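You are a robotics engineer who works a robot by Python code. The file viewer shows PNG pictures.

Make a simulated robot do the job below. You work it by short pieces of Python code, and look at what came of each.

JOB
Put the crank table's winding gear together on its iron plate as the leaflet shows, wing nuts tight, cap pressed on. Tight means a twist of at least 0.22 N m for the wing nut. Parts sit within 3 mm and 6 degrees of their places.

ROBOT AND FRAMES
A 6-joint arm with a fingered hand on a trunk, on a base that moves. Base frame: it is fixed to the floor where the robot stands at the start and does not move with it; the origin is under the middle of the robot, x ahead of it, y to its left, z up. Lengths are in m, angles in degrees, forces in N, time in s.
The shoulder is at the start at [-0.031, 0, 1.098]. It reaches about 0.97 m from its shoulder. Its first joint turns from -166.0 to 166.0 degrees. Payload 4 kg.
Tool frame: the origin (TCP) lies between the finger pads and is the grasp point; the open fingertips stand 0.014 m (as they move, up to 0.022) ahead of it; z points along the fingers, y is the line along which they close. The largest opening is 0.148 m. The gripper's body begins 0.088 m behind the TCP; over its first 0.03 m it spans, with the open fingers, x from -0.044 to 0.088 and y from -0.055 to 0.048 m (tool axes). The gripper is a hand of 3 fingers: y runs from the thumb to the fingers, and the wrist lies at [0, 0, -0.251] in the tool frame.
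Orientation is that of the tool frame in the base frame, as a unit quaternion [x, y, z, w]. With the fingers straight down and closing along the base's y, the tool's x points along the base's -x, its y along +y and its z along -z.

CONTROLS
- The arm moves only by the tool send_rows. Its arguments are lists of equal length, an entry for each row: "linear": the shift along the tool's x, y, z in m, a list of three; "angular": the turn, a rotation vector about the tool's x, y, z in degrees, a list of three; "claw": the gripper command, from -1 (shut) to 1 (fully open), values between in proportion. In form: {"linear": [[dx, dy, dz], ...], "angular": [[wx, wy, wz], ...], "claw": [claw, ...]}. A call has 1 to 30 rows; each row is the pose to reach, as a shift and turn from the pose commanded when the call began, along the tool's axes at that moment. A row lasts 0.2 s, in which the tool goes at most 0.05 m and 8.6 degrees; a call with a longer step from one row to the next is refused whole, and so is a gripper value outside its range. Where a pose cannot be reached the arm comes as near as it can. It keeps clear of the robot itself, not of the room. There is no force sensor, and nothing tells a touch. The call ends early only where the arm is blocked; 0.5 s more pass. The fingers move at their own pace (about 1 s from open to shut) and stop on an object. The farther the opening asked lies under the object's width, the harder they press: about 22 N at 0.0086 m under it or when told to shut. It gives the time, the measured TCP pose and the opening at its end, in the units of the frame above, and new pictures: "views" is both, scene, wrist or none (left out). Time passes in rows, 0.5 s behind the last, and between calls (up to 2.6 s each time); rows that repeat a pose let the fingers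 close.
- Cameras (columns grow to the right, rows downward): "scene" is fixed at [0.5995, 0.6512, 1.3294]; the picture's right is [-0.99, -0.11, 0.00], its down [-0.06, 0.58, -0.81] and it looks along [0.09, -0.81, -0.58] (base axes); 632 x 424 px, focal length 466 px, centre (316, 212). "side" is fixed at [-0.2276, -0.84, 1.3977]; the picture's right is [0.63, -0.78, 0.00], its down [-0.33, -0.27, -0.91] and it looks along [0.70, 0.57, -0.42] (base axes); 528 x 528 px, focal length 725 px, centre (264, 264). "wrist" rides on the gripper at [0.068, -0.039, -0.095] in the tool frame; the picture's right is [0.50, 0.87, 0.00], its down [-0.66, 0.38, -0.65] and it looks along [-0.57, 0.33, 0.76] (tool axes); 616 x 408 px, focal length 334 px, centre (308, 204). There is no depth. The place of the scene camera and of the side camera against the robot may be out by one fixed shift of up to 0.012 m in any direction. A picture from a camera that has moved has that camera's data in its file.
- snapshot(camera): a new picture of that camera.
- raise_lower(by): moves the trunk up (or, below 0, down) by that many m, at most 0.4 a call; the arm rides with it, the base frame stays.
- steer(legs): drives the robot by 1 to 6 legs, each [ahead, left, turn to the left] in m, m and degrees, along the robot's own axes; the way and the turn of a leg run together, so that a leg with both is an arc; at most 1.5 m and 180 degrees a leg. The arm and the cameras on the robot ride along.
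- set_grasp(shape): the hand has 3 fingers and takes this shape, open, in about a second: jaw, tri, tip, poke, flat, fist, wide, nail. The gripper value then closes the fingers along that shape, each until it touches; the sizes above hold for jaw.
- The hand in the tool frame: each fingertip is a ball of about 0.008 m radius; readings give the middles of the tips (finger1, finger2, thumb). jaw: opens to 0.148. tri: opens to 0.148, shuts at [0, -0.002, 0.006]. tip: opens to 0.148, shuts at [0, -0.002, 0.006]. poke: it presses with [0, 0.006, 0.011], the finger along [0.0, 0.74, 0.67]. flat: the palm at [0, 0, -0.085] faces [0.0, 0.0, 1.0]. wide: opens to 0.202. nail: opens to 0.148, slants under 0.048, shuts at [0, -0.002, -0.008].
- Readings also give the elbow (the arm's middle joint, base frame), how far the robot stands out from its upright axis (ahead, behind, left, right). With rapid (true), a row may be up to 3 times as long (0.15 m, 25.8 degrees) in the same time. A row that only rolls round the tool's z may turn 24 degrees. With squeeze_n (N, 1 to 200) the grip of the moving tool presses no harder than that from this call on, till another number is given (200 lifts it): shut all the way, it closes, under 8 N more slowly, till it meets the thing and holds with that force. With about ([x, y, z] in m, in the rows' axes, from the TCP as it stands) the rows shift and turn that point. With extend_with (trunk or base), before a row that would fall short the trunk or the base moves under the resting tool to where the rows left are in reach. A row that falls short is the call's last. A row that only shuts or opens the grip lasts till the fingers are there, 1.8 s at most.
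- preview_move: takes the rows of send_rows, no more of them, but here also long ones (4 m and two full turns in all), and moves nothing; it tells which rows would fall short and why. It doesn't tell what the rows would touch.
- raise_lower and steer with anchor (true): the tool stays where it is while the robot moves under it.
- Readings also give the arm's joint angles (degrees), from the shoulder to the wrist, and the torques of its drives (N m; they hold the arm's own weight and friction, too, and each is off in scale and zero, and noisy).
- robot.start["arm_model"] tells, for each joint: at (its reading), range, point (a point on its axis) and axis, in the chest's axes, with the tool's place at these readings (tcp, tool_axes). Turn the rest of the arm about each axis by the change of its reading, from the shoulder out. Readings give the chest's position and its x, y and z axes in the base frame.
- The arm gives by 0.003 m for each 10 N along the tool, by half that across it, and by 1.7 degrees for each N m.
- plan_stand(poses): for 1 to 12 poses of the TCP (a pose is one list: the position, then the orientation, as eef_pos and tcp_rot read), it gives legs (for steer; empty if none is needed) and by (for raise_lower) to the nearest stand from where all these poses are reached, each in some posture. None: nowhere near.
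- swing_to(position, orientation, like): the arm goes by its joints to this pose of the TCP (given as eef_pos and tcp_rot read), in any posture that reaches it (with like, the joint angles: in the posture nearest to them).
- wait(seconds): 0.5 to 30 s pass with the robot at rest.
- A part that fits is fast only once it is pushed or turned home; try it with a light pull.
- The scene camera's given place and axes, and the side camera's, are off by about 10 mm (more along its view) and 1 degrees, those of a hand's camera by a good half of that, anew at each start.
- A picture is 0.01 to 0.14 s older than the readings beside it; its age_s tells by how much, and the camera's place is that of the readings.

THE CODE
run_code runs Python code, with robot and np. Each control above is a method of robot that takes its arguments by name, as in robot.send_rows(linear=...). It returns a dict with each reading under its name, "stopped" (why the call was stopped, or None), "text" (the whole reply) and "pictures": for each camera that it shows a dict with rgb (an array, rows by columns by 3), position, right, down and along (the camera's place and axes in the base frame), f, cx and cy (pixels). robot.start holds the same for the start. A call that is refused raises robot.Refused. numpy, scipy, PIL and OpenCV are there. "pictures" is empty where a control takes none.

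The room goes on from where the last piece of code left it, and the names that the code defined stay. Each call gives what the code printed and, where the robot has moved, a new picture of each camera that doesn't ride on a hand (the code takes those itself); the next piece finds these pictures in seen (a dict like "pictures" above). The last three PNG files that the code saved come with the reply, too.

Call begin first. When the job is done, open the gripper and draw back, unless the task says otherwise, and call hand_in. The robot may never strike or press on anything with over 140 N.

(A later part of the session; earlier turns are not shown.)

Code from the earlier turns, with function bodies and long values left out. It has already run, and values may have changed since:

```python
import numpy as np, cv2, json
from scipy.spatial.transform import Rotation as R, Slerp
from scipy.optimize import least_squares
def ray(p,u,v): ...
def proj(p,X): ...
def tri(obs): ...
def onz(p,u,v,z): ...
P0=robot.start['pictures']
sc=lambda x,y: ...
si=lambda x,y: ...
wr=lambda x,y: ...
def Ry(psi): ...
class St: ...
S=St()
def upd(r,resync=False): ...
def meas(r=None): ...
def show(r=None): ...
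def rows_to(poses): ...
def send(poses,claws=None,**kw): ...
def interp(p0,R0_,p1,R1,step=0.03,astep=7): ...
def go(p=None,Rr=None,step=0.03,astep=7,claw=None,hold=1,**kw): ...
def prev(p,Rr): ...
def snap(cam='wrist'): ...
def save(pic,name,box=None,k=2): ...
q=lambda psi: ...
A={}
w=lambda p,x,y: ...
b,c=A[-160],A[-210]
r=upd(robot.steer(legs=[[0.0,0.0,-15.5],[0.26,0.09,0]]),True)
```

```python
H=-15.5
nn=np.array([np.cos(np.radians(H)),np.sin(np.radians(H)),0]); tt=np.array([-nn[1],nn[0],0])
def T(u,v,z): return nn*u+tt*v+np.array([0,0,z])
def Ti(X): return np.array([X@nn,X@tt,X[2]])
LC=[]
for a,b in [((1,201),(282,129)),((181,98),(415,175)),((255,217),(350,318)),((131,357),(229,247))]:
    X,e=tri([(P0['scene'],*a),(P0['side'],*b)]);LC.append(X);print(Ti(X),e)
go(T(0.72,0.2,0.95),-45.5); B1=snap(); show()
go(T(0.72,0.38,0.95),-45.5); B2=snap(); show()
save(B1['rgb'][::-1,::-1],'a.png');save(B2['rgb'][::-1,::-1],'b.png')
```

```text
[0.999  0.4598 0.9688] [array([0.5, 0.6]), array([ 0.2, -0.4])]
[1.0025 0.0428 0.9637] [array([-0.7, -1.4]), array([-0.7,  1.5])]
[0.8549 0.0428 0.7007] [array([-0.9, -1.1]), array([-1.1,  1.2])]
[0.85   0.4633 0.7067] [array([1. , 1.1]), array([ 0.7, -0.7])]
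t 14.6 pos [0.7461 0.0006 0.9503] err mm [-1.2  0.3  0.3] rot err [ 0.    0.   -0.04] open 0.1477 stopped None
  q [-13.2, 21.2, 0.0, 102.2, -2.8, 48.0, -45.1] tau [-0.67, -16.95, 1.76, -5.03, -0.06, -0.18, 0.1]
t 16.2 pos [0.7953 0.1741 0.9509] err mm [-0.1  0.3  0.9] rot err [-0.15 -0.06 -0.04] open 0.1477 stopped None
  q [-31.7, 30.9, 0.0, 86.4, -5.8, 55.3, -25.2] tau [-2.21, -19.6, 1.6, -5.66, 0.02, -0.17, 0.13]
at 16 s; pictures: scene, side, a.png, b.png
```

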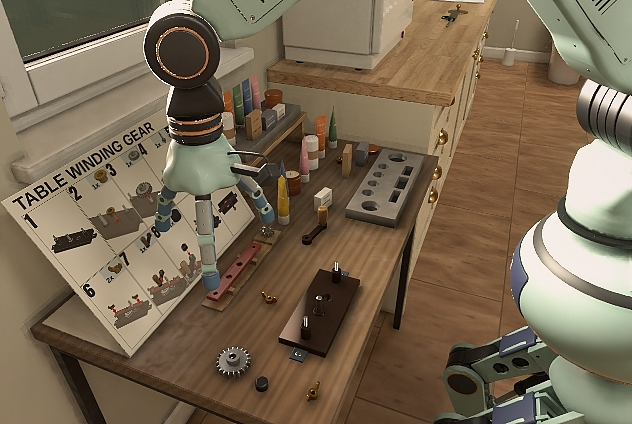

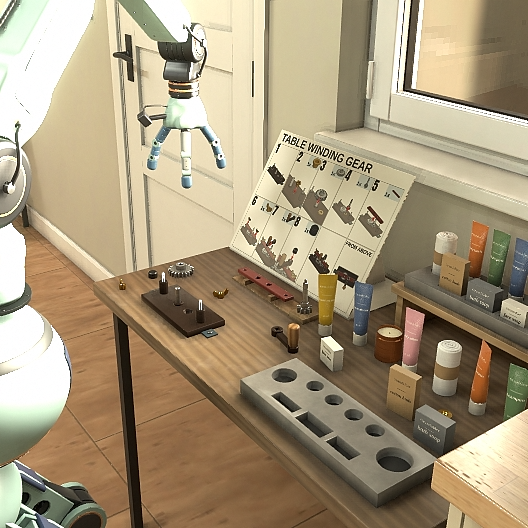

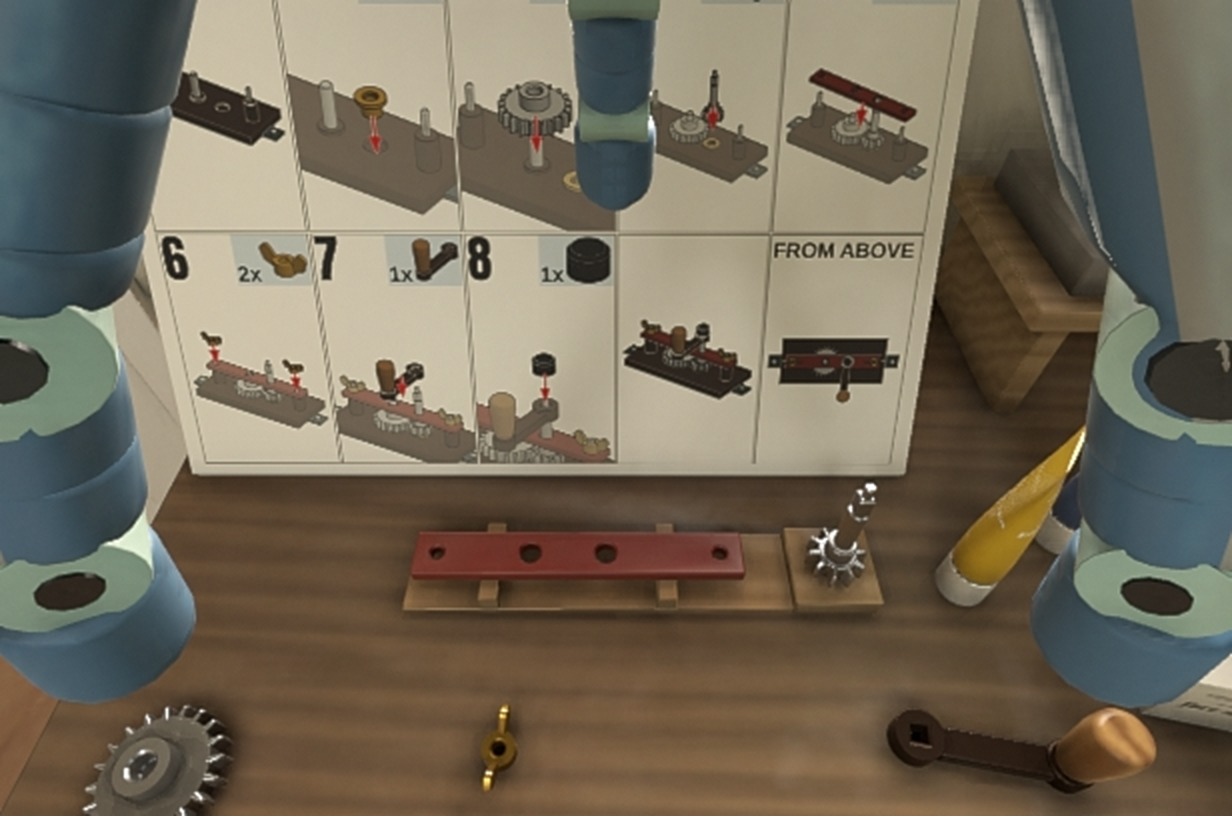

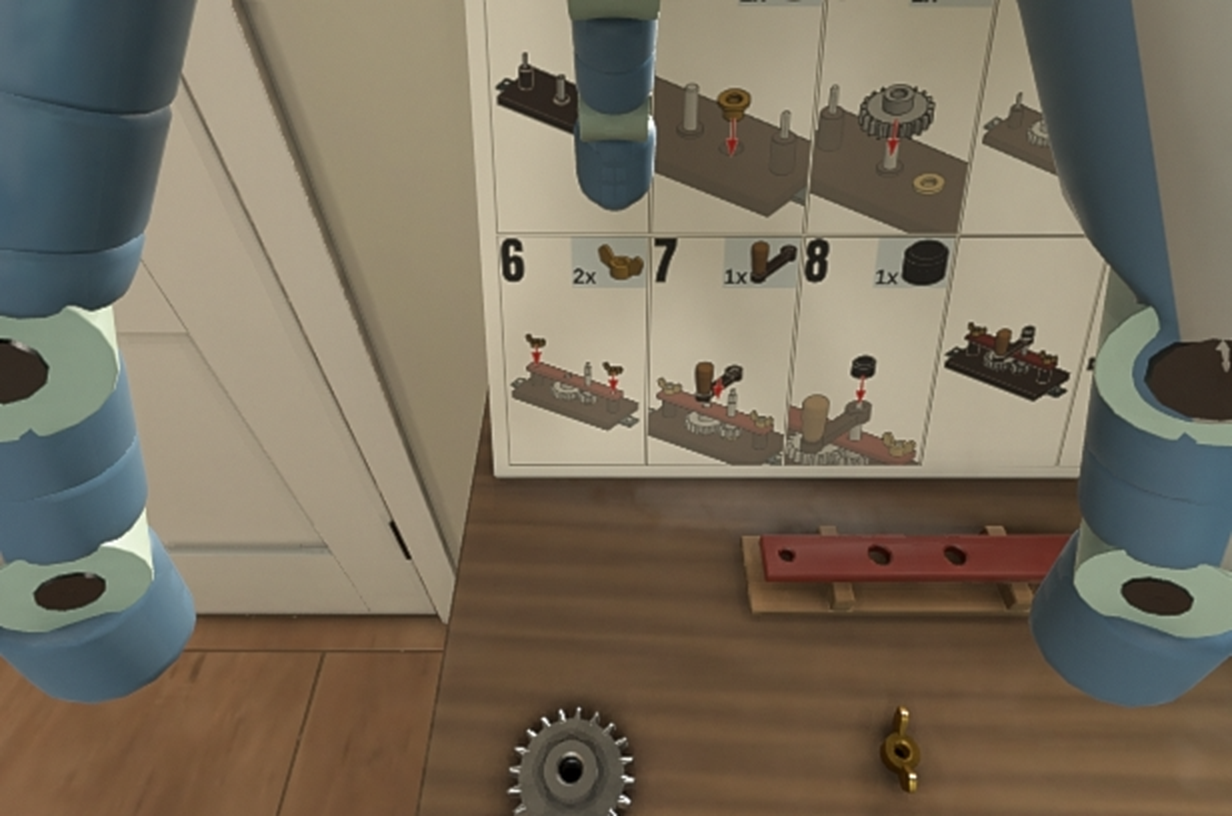

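```python
go(T(0.80,0.30,0.96),-45.5); go(T(0.80,0.17,0.96),-45.5); B3=snap(); show()
go(T(0.80,0.15,0.87),-45.5); B4=snap(); show()
go(T(0.80,0.32,0.87),-45.5); B5=snap(); show()
save(B3['rgb'][::-1,::-1],'a.png');save(B4['rgb'][::-1,::-1],'b.png',(130,0,500,240),4);save(B5['rgb'][::-1,::-1],'c.png',(100,0,530,240),3.5)
```

```text
t 18.9 pos [ 0.8184 -0.0494  0.9616] err mm [2.1 0.6 1.6] rot err [ 0.11 -0.04 -0.04] open 0.1477 stopped None
  q [-8.2, 30.0, 0.0, 83.7, -1.3, 57.4, -51.2] tau [-0.87, -19.72, 1.86, -6.0, -0.11, 0.02, 0.2]
t 20.1 pos [ 0.8112 -0.0708  0.8704] err mm [ 0.2 -1.6  0.4] rot err [ 0.    0.   -0.04] open 0.1477 stopped None
  q [-5.9, 37.2, 0.0, 87.2, -1.2, 46.7, -53.3] tau [-1.02, -21.39, 1.62, -4.65, -0.26, -0.1, 0.22]
t 21.9 pos [0.8553 0.0935 0.8686] err mm [-1.1 -1.1 -1.4] rot err [-0.15 -0.06 -0.04] open 0.1477 stopped None
  q [-22.2, 43.3, 0.0, 76.2, -4.3, 52.3, -35.4] tau [-0.99, -22.3, 1.31, -4.77, -0.05, -0.12, 0.1]
at 22 s; pictures: scene, side, a.png, b.png, c.png
```

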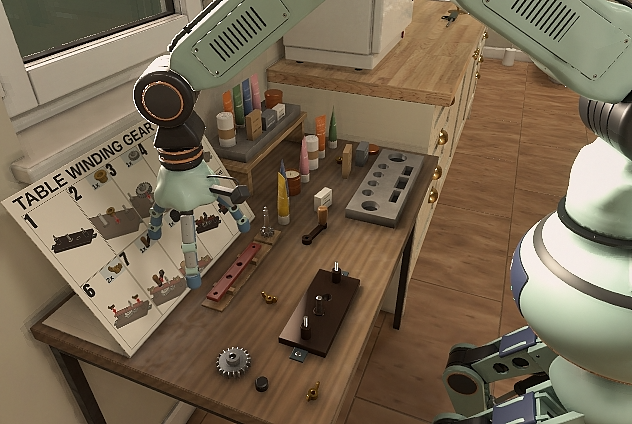

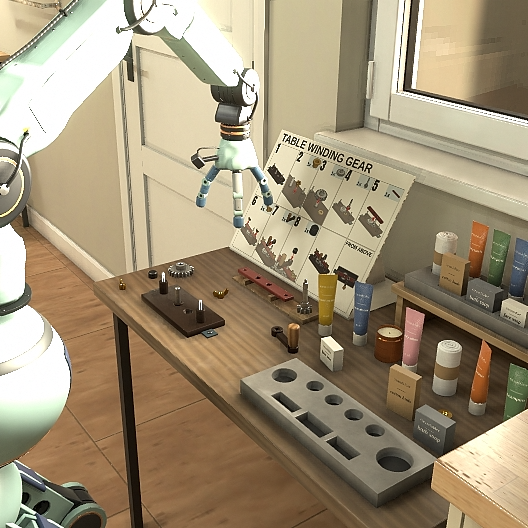

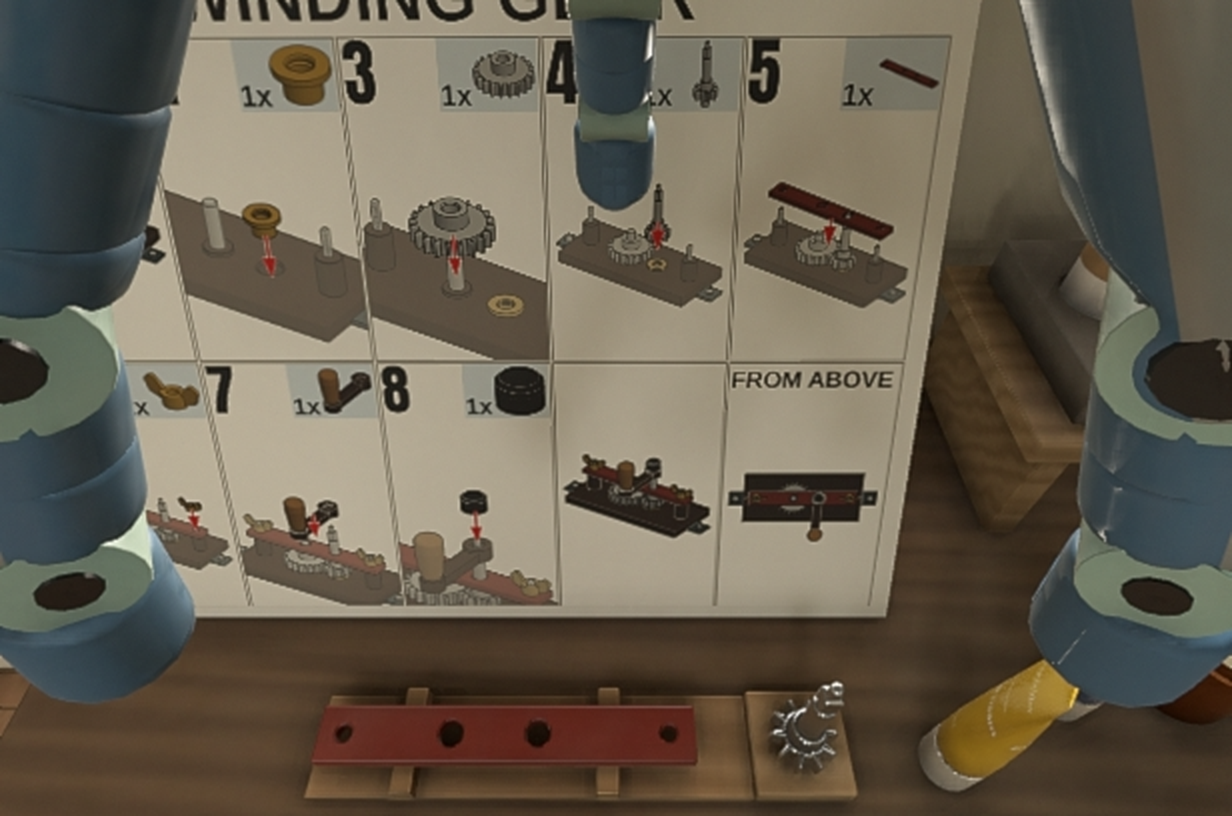

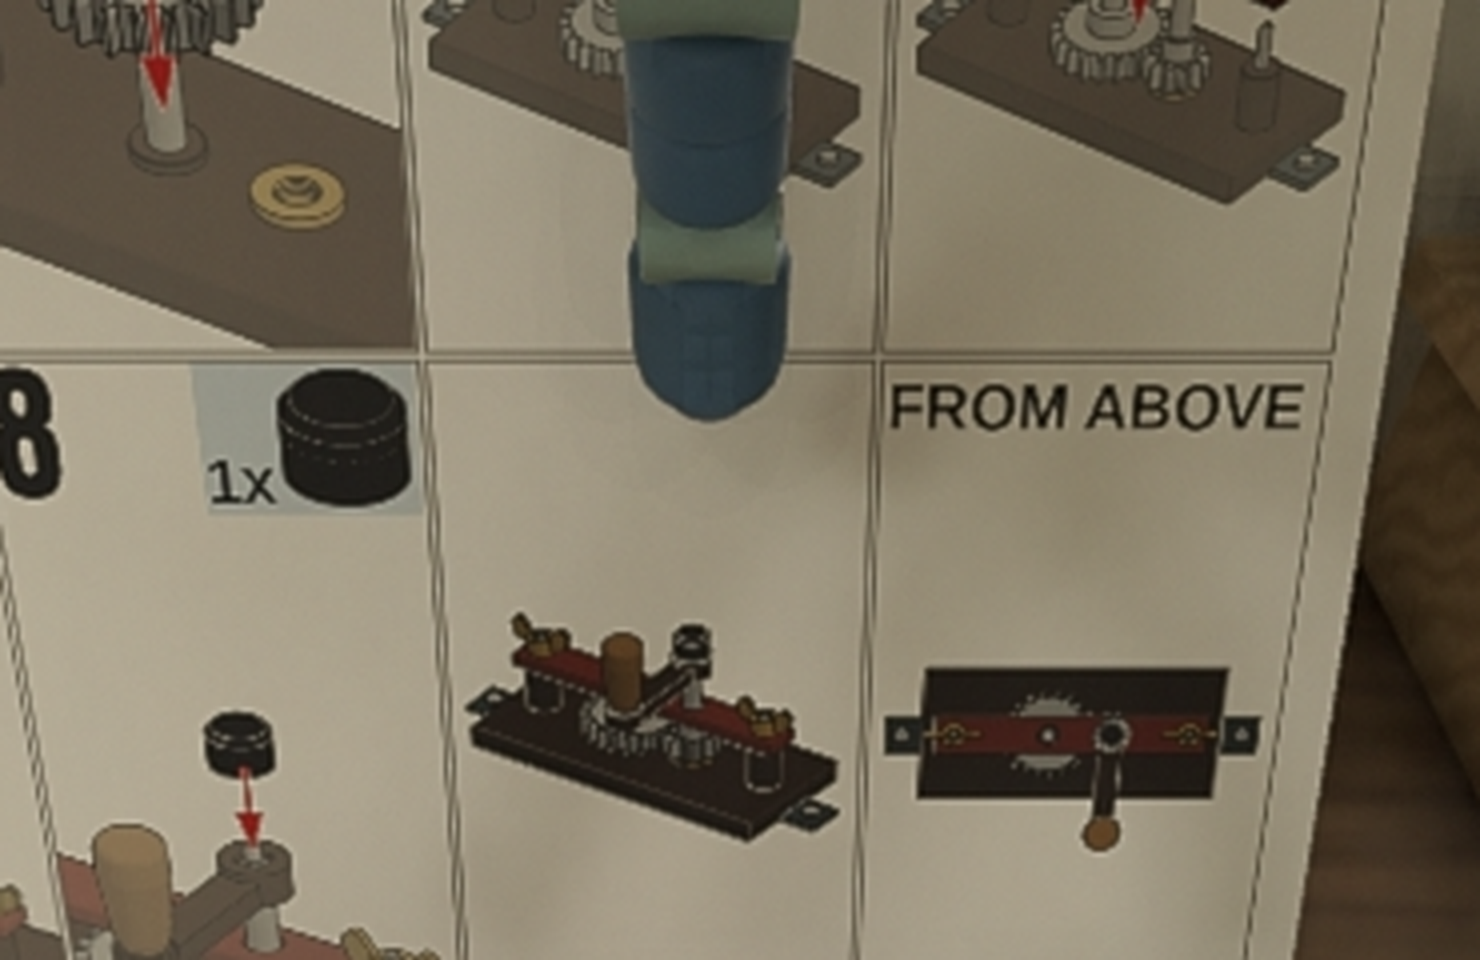

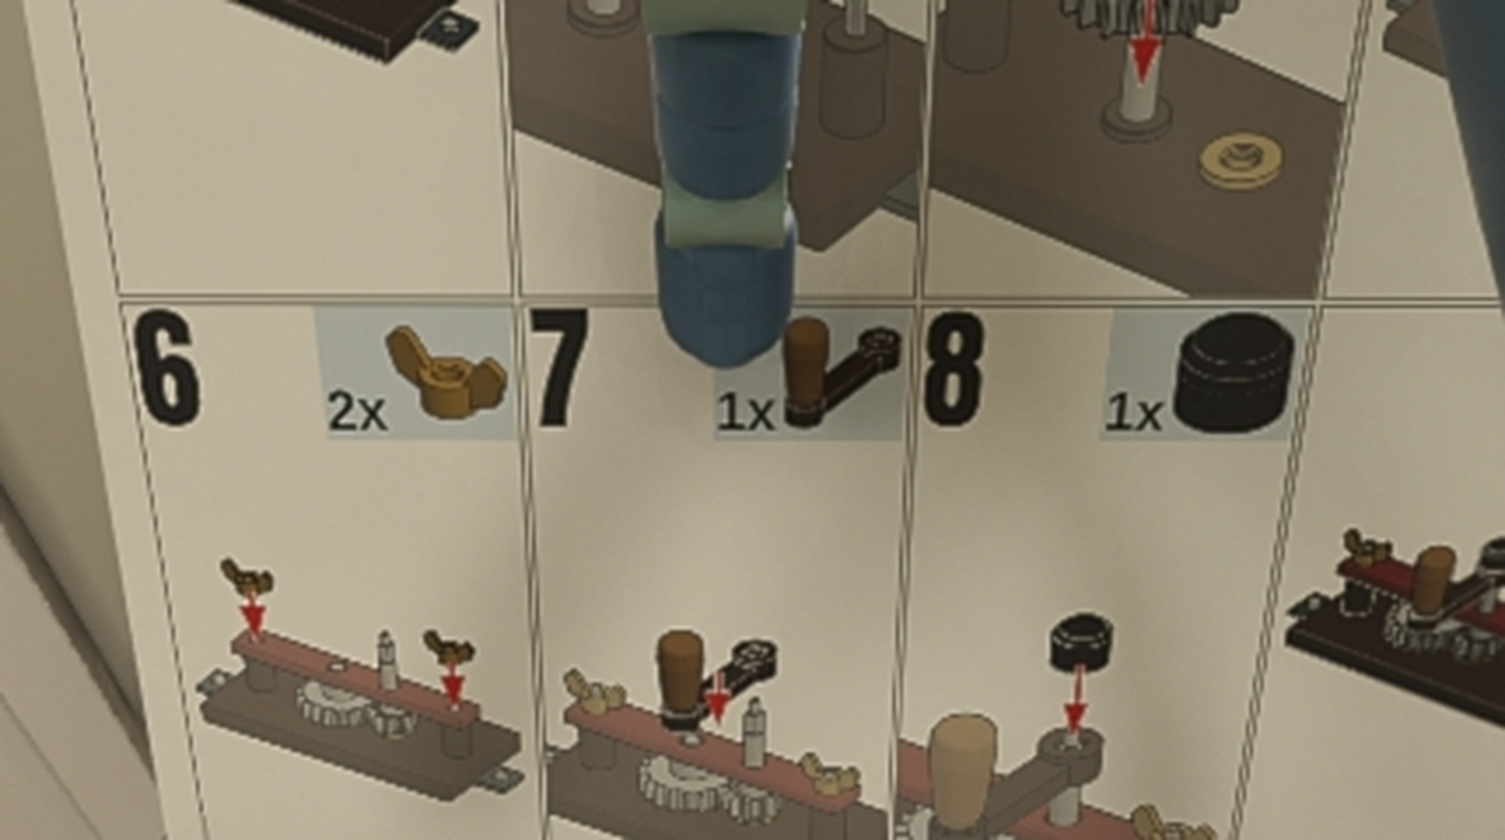

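```python
def settle(n=2): return send([(S.p,S.R)]*n)
CAL=[]
go(T(0.70,0.30,0.90),-45.5)
for (u,v,z,psi) in [(0.62,0.25,0.90,-45.5),(0.58,0.25,0.83,-45.5),(0.60,0.36,0.83,-45.5),(0.60,0.30,0.85,-5),(0.62,0.20,0.85,40),(0.66,0.12,0.90,40),(0.68,0.28,0.84,40),
                    (0.66,0.25,0.88,-90),(0.64,0.33,0.85,-135),(0.68,0.42,0.86,-135),(0.70,0.30,0.86,-180),(0.70,0.25,0.85,-225),(0.70,0.36,0.85,-225),(0.70,0.22,0.92,-135)]:
    go(T(u,v,z),psi,astep=8,hold=3); CAL.append(snap()); 
    if S.last['stopped']: break
show()
def sheet(pics,name,cols=3,k=1,flip=True):
    ims=[(p['rgb'][::-1,::-1] if flip else p['rgb']) for p in pics]
    while len(ims)%cols: ims.append(np.zeros_like(ims[0]))
    a=np.vstack([np.hstack(ims[i:i+cols]) for i in range(0,len(ims),cols)])
    save(a,name,k=k)
sheet(CAL[:6],'a.png',2);sheet(CAL[6:],'b.png',2)
```

```text
t 50.5 pos [0.7318 0.0233 0.9207] err mm [-1.5 -1.6  0.7] rot err [ 0.03 -0.36  0.28] open 0.1477 stopped None
  q [-15.7, 22.2, 0.0, 106.7, -3.4, 42.4, 47.3] tau [-1.45, -16.14, 1.87, -4.97, -0.27, -0.02, 0.15]
at 51 s; pictures: scene, side, a.png, b.png
```

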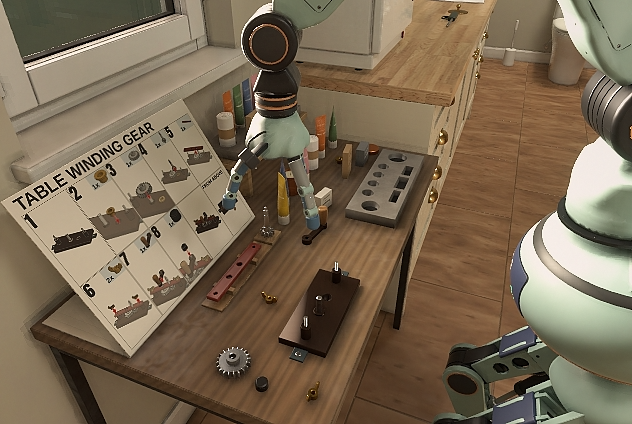

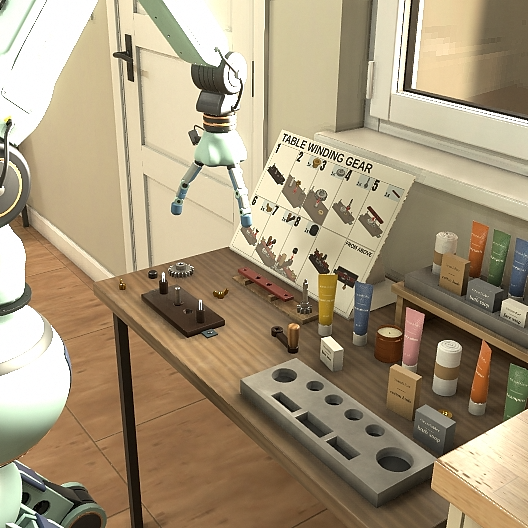

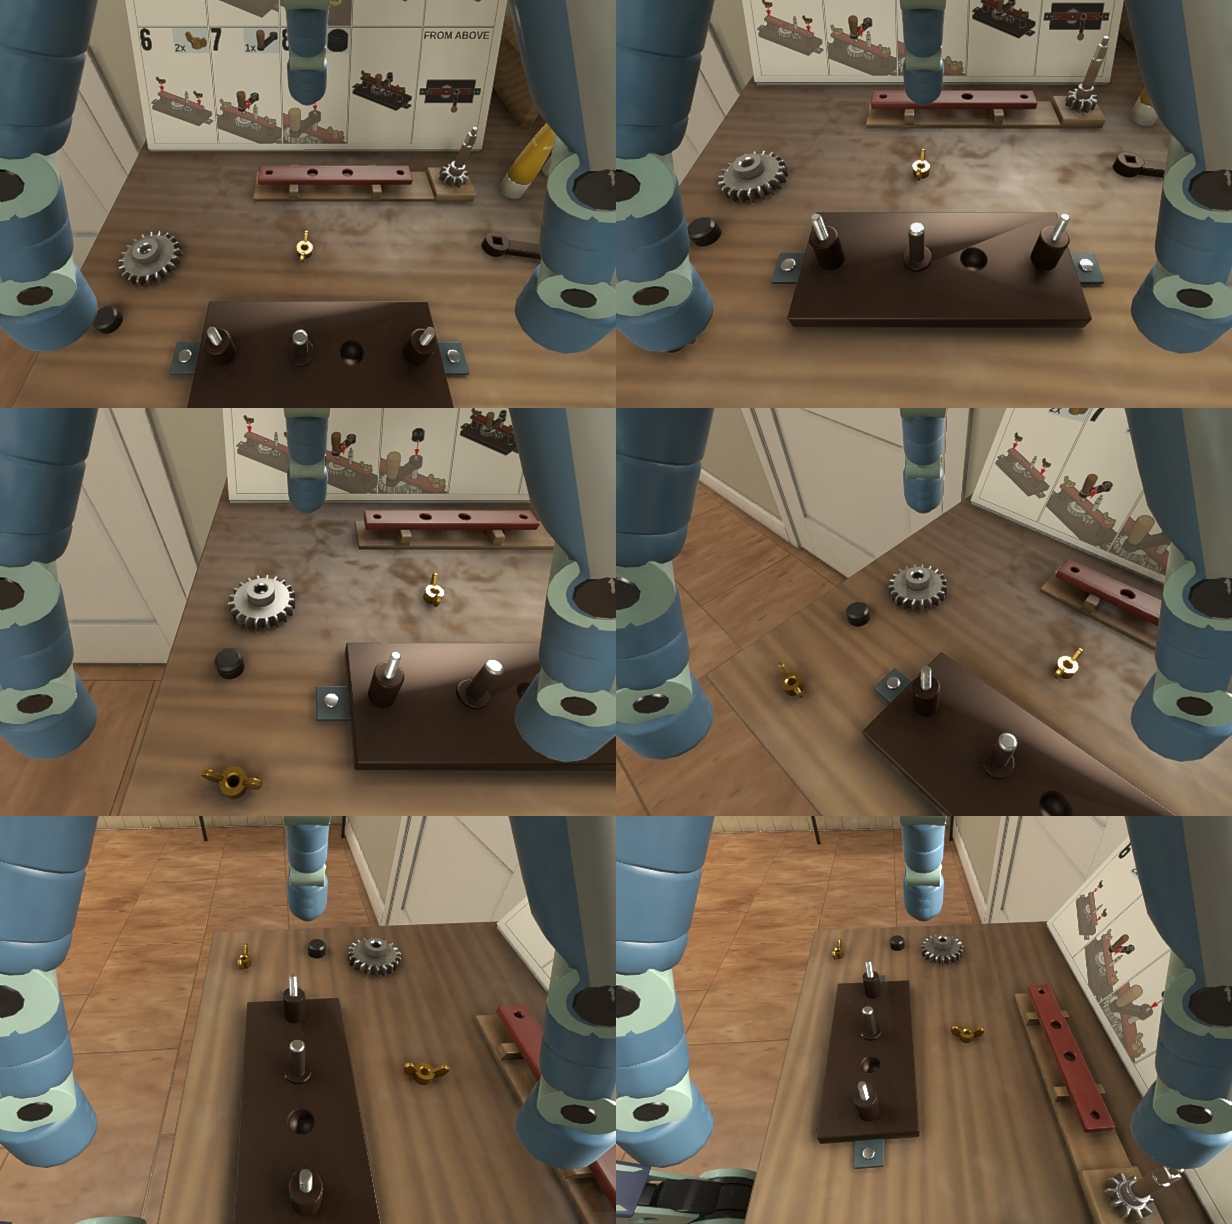

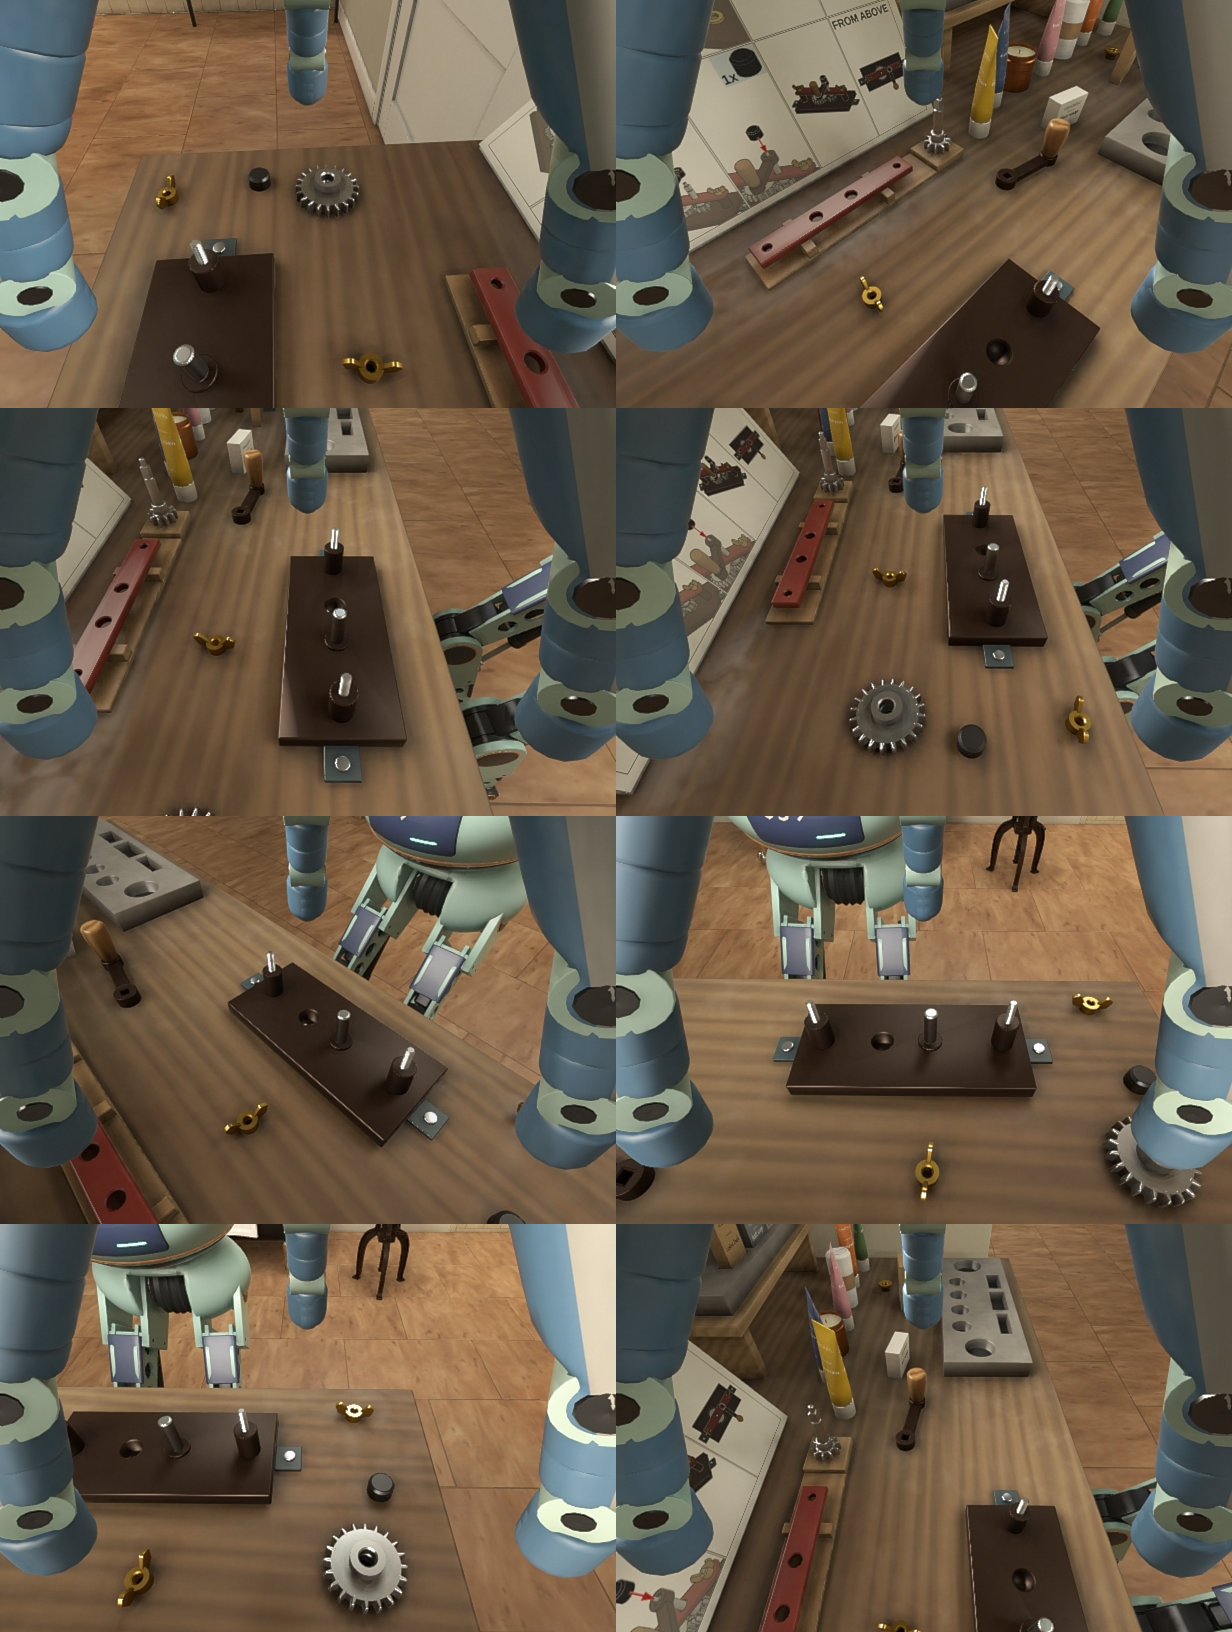

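```python
def camR(p): return R.from_matrix(np.stack([p['right'],p['down'],p['along']],1))
wl=[p for p in S.log if p['cam']=='wrist']
Rtc0=R.concatenate([R.from_quat(p['tq']).inv()*camR(p) for p in wl]).mean()
ttc0=np.mean([R.from_quat(p['tq']).inv().apply(p['position']-p['tp']) for p in wl],0)
print(Rtc0.as_matrix(),ttc0, np.std([R.from_quat(p['tq']).inv().apply(p['position']-p['tp']) for p in wl],0))
picks={0:dict(tabL=(185,355),tabR=(453,355),post=(300,337),hole=(351,352),BL=(210,302),BR=(428,302),b1=(269,173),b2=(312,172),b3=(347,172),b4=(399,173),gear=(145,249)),
1:dict(tabL=(788,264),tabR=(1086,264),post=(916,229),hole=(973,258),BR=(1060,212),FL=(789,319),FR=(1090,319),b3=(967,96),b4=(1023,96),b1=(883,96),gear=(749,163)),
2:dict(tabL=(331,700),post=(494,667),BL=(348,643),FL=(356,763),b1=(377,516),b2=(425,516),b3=(465,516),b4=(521,517),gear=(260,585)),
3:dict(tabL=(893,682),post=(1007,742),BL=(940,653),FL=(863,732),b1=(1074,570),b2=(1117,593),gear=(917,573)),
4:dict(post=(296,1045),hole=(301,1121),BL=(339,998),FL=(247,1002),gear=(375,943)),
5:dict(tabR=(868,1153),post=(867,1011),hole=(870,1065),BL=(909,981),FL=(838,983),BR=(918,1131),FR=(817,1137),b1=(1040,993),b2=(1056,1024),b3=(1070,1056),b4=(1096,1115)),
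6:dict(tabL=(219,248),post=(184,354),BL=(274,254),FL=(156,260),b1=(497,283),b2=(535,360),gear=(327,176)),
7:dict(post=(967,381),hole=(999,351),BR=(1009,260),FR=(1099,327),b1=(768,247),b2=(817,215),b3=(851,194),b4=(896,165)),
8:dict(tabL=(342,763),post=(339,614),BL=(279,738),FL=(406,739),BR=(291,557),FR=(374,557),b4=(144,546),b3=(122,587),b2=(103,622)),
9:dict(tabL=(999,655),post=(992,547),BL=(949,638),FL=(1047,638),BR=(944,516),FR=(1012,516),gear=(886,705),b1=(788,593),b2=(803,556),b3=(811,535),b4=(822,506)),
10:dict(tabL=(430,1117),post=(343,1014),hole=(308,1017),BL=(382,1139),FL=(447,1069),BR=(229,1001),FR=(292,964)),
11:dict(tabL=(1039,1047),tabR=(787,1046),post=(931,1013),hole=(882,1041),BL=(1035,1088),BR=(787,1086),FR=(802,1005)),
12:dict(tabL=(289,1455),post=(165,1421),hole=(132,1448),BL=(271,1496),FL=(277,1413),gear=(368,1557)),
13:dict(tabR=(1006,1497),hole=(1023,1580),BR=(967,1506),FR=(1055,1506),b4=(807,1507),b3=(795,1560),b2=(784,1606))}
OBS=[(i,k,615-x%616,407-y%408) for i,d in picks.items() for k,(x,y) in d.items()]
names=sorted({o[1] for o in OBS})
X0=np.array([tri([(CAL[i],u,v) for i,k,u,v in OBS if k==n])[0] for n in names])
def mk(p,he,dp=None):
    Rc=camR(p); pos=np.array(p['position'])
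    if dp is not None:
        dR=R.from_rotvec(dp[3:]); pos=p['tp']+dp[:3]+dR.apply(pos-p['tp']); Rc=dR*Rc
    pos=pos+Rc.apply(he[:3]); M=(Rc*R.from_rotvec(he[3:6])).as_matrix()
    o=dict(p); o.update(position=pos,right=M[:,0],down=M[:,1],along=M[:,2],f=p['f']*(1+he[6]),cx=307.5,cy=203.5)
    return o
def res(x,free):
    he=x[:7];X=x[7:7+3*len(names)].reshape(-1,3);D=x[7+3*len(names):].reshape(-1,6)
    cs=[mk(CAL[i],he,D[i]) for i in range(len(CAL))]
    r=[(proj(cs[i],X[names.index(k)])-[u,v])/0.6 for i,k,u,v in OBS]
    return np.concatenate([np.ravel(r),(D/np.array([free]*3+[free*3]*3)).ravel()])
for free in [1e-6,0.0004]:
    x0=np.concatenate([np.zeros(7),X0.ravel(),np.zeros(6*len(CAL))])
    s=least_squares(res,x0,args=(free,),x_scale=1e-3,loss='soft_l1')
    print('rms px',np.sqrt(np.mean(s.fun[:2*len(OBS)]**2))*0.6,'he',s.x[:3]*1000,np.degrees(s.x[3:6]),s.x[6])
    for n,X in zip(names,s.x[7:7+3*len(names)].reshape(-1,3)): print(n,Ti(X))
print(s.x[7+3*len(names):].reshape(-1,6)*[1000,1000,1000,57.3,57.3,57.3])
```

```text
[[ 0.5005 -0.655  -0.5661]
 [ 0.8657  0.3788  0.3271]
 [ 0.0002 -0.6538  0.7567]] [ 0.0676 -0.0387 -0.0942] [0.0008 0.0011 0.0008]
rms px 1.5173056653540833 he [ -1.4517 -24.9956  21.361 ] [-0.0478  0.2465  0.0194] 0.004719512661192294
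BL [0.6596 0.3315 0.6928]
BR [0.6592 0.1483 0.6923]
FL [0.5764 0.3321 0.6933]
FR [0.577  0.149  0.6924]
b1 [0.8041 0.2917 0.7049]
b2 [0.8038 0.2443 0.7059]
b3 [0.8048 0.2058 0.7048]
b4 [0.8062 0.1479 0.703 ]
gear [0.7065 0.398  0.7034]
hole [0.6185 0.2157 0.6939]
post [0.6182 0.2542 0.7282]
tabL [0.6181 0.3447 0.6867]
tabR [0.6186 0.1356 0.6859]
rms px 1.3948234317298007 he [ -1.1616 -74.9275  81.9717] [ 0.105   0.2008 -0.0354] -0.0011207690879715582
BL [0.6598 0.3314 0.6155]
BR [0.6595 0.149  0.6153]
FL [0.5769 0.3316 0.616 ]
FR [0.5776 0.1491 0.6153]
b1 [0.8045 0.2919 0.6268]
b2 [0.8038 0.2445 0.6284]
b3 [0.8048 0.206  0.6273]
b4 [0.8062 0.1483 0.6258]
gear [0.7066 0.3979 0.6257]
hole [0.6189 0.216  0.6167]
post [0.6186 0.2544 0.6509]
tabL [0.6185 0.3446 0.6096]
tabR [0.6191 0.1362 0.609 ]
[[ 0.2715  0.2505  0.0907  0.0391 -0.061  -0.0108]
 [ 0.0166 -0.8413  0.1872  0.0009  0.0019 -0.0444]
 [ 0.054  -0.3076 -0.224  -0.0501  0.0118 -0.0229]
 [-0.2712 -0.1525 -0.1305 -0.037   0.0457 -0.05  ]
 [-0.269   0.0567 -0.1895 -0.0073  0.0404  0.0052]
 [ 0.1547  0.3943  0.1142  0.0495 -0.0708  0.0642]
 [-0.0043 -0.1869 -0.1424 -0.0092 -0.0053 -0.0174]
 [-0.3745  0.272  -0.0162  0.0352  0.0346  0.0165]
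 [ 0.2044 -0.0275 -0.0169  0.0051 -0.0213  0.0039]
 [ 0.4741  0.2988  0.0576  0.0263 -0.0253  0.1182]
 [ 0.0697  0.1064  0.0018  0.0168  0.0036  0.0303]
 [-0.0027  0.08   -0.1578 -0.0038 -0.0003 -0.0521]
 [-0.2384  0.0335  0.304   0.0113  0.0284  0.0265]
 [-0.0634 -0.4026  0.145  -0.0724 -0.0001 -0.016 ]]
at 51 s; pictures: none, as the robot has not moved
```

```python
e=s.fun[:2*len(OBS)].reshape(-1,2)*0.6
for o,ee in zip(OBS,e):
    if np.linalg.norm(ee)>2.2: print(o,ee)
def tool_of(p):
    Rt=camR(p)*Rtc0.inv(); return p['position']-Rt.apply(ttc0),Rt
for p in wl: print(p['id'],np.round((tool_of(p)[0]-p['tp'])*1000,1),np.round((tool_of(p)[1]*R.from_quat(p['tq']).inv()).as_rotvec(degrees=True),2))
for i in range(4):
    r=upd(robot.wait(seconds=0.6)); p=snap(); print(r['eef_pos'],r['tcp_rot'],p['position'],p['along'],r['chest position'],r['robot x, y, heading'],np.abs(p['rgb'].astype(int)-CAL[-1]['rgb']).mean())
print(S.p)
```

```text
(1, 'BR', 171, 195) [ 4.238  -1.4963]
(2, 'gear', 355, 230) [-0.4673 -2.7696]
(3, 'b2', 114, 222) [-9.7815 -0.2321]
(11, 'FR', 429, 218) [-10.157    0.5919]
(13, 'b4', 424, 124) [-3.8326  9.7448]
(13, 'b2', 447, 25) [ 1.6146 -5.9132]
0 [ 0.7 -0.5 -0.2] [ 0.06 -0.   -0.06]
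1 [ 0.4 -0.8  0.1] [-0.07 -0.17 -0.02]
2 [-0.7  0.5 -0.8] [ 0.1  -0.07 -0.05]
3 [ 0.5 -0.5  1.2] [0.06 0.12 0.06]
4 [-0.   0.3 -1.1] [0.09 0.03 0.02]
5 [-0.1  1.  -0.8] [-0.01  0.08  0.1 ]
6 [1.5 0.8 0.3] [-0.09 -0.16  0.08]
7 [-0.6 -0.6 -0.2] [ 0.03  0.04 -0.07]
8 [ 0.   0.1 -0.2] [ 0.06 -0.15  0.08]
9 [1.  1.7 0.1] [ 0.09 -0.03 -0.03]
10 [1.  1.4 0.9] [ 0.   -0.06  0.05]
11 [ 1.1  0.7 -0.1] [ 0.1   0.04 -0.04]
12 [ 1.3  1.4 -0.3] [0.08 0.04 0.07]
13 [-0.2  2.   0.3] [ 0.15 -0.03  0.11]
14 [ 1.  -0.2  1.8] [0.05 0.16 0.05]
15 [ 0.3 -0.6  0.6] [-0.15  0.   -0.02]
16 [0.4 1.  0.5] [-0.19 -0.01  0.07]
17 [ 1.1  0.8 -0.3] [-0.15 -0.    0.07]
18 [1.3 0.2 0. ] [-0.08  0.   -0.12]
19 [ 0.   2.  -0.6] [-0.15 -0.08  0.04]
20 [-0.4  0.6 -0.2] [-0.05  0.1  -0.1 ]
21 [0.8 1.8 1.1] [-0.   -0.01 -0.11]
22 [ 0.7  1.1 -0.1] [ 0.09 -0.   -0.  ]
23 [ 1.   2.3 -1.6] [-0.   -0.07 -0.1 ]
24 [ 0.8  1.6 -0.1] [ 0.03  0.26 -0.07]
[0.7319, 0.0235, 0.9207] [0.923, 0.385, 0.003, 0.001] [0.7527 0.1003 1.0148] [-0.166  -0.6316 -0.7573] [0.2169, 0.0348, 1.1027] [0.2788, 0.0187, -15.4] 3.3081802796876327
[0.7319, 0.0235, 0.9207] [0.923, 0.385, 0.003, 0.001] [0.7528 0.1003 1.0148] [-0.1661 -0.6315 -0.7573] [0.2169, 0.0348, 1.1027] [0.2788, 0.0187, -15.4] 1.97448752228164
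[0.7319, 0.0235, 0.9207] [0.923, 0.385, 0.003, 0.001] [0.7528 0.1003 1.0148] [-0.1661 -0.6315 -0.7574] [0.2169, 0.0348, 1.1027] [0.2788, 0.0187, -15.4] 1.856714466089466
[0.7319, 0.0235, 0.9207] [0.923, 0.385, 0.003, 0.001] [0.7527 0.1003 1.0148] [-0.1661 -0.6315 -0.7573] [0.2169, 0.0348, 1.1027] [0.2788, 0.0187, -15.4] 4.840222073677956
[0.7333 0.0249 0.92  ]
at 53 s; pictures: scene, side
```

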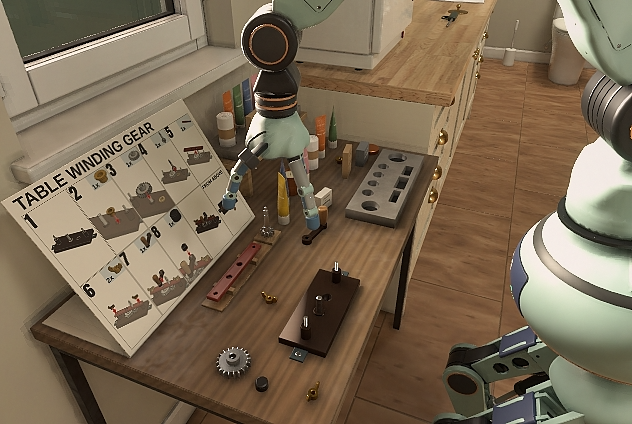

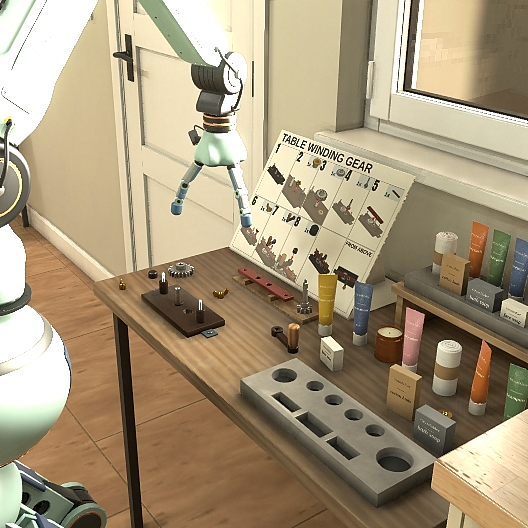

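```python
def tilt(psi,ax,deg):
    # ax: 'p' pitch camera further down, 'r' roll sideways
    az=np.radians(psi+30); fwd=np.array([np.cos(az),np.sin(az),0]); left=np.array([-fwd[1],fwd[0],0])
    return R.from_rotvec((left if ax=='p' else fwd)*np.radians(deg))*Ry(psi)
lst=[((0.66,0.28,0.88),tilt(-135,'p',30)),((0.66,0.38,0.87),tilt(-135,'p',-22)),((0.64,0.25,0.88),tilt(-225,'p',30)),((0.70,0.25,0.88),tilt(-135,'p',15)),((0.66,0.25,0.88),tilt(-45.5,'p',25)),((0.60,0.32,0.88),tilt(-45.5,'r',28)),((0.60,0.18,0.88),tilt(-45.5,'r',-28)),((0.56,0.25,0.86),tilt(-45.5,'p',-20))]
for p,Rr in lst:
    go(T(*p),Rr,astep=8,hold=3); show(); CAL.append(snap())
    if S.last['stopped']: break
sheet(CAL[14:],'a.png',2)
```

```text
t 54.4 pos [0.7089 0.0923 0.8811] err mm [-1.9 -1.1  1.1] rot err [ 0.08 -0.1   0.3 ] open 0.1477 stopped None
  q [-8.3, 25.4, 0.0, 118.4, 54.2, 36.0, -9.8] tau [-0.29, -16.2, 1.25, -2.95, 0.13, 0.32, 0.1]
t 56.6 pos [0.7373 0.1874 0.8711] err mm [-0.2 -2.4  1.1] rot err [-0.01 -0.11  0.21] open 0.1477 stopped None
  q [-42.1, 41.1, 0.0, 87.4, -25.3, 62.5, 87.3] tau [-1.83, -20.79, 1.36, -4.39, -0.25, 0.14, 0.17]
t 59.0 pos [0.6997 0.1024 0.878 ] err mm [16.2 32.5 -2. ] rot err [-8.09 14.85 24.86] open 0.1477 stopped None
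  q [-30.6, 20.2, 0.0, 126.4, -52.9, 17.0, 171.6] tau [-1.23, -14.97, 1.55, -2.23, -0.36, -0.14, 0.26]
t 62.0 pos [0.7568 0.1114 0.8631] err mm [ 15.4  57.6 -16.9] rot err [-7.98 15.03 24.43] open 0.1477 stopped None
  q [-22.5, 40.2, 0.0, 85.6, 2.8, 60.6, 27.8] tau [-0.95, -21.04, 1.61, -4.2, -0.08, 0.09, 0.14]
t 65.1 pos [0.7171 0.1069 0.8726] err mm [14.3 42.4 -7.4] rot err [-8.2  14.81 24.65] open 0.1477 stopped None
  q [-28.1, 52.4, 0.0, 68.5, -8.8, 91.5, -50.6] tau [-1.52, -23.25, 2.68, -4.32, -0.16, 0.62, 0.15]
t 66.8 pos [0.6477 0.1679 0.8766] err mm [-16.   19.9  -3.4] rot err [-8.07 14.82 24.77] open 0.1477 stopped None
  q [-24.1, 28.8, 0.0, 109.8, 20.6, 49.2, -72.9] tau [-0.67, -16.07, 1.75, -3.68, 0.05, 0.3, 0.19]
t 68.9 pos [0.6717 0.0297 0.897 ] err mm [45.4 16.6 17. ] rot err [-8.15 14.74 24.59] open 0.1477 stopped None
  q [-35.1, 31.8, 0.0, 109.2, -44.1, 63.0, -21.0] tau [-1.98, -16.84, 1.82, -2.71, -0.44, 0.52, 0.11]
t 70.6 pos [0.618  0.0889 0.8783] err mm [11.6 -2.4 18.3] rot err [-8.17 14.77 24.47] open 0.1477 stopped None
  q [-31.8, 15.6, 0.0, 133.5, -38.1, 23.0, -19.6] tau [-1.16, -11.48, 1.99, -3.07, -0.13, 0.03, 0.12]
at 71 s; pictures: scene, side, a.png
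```

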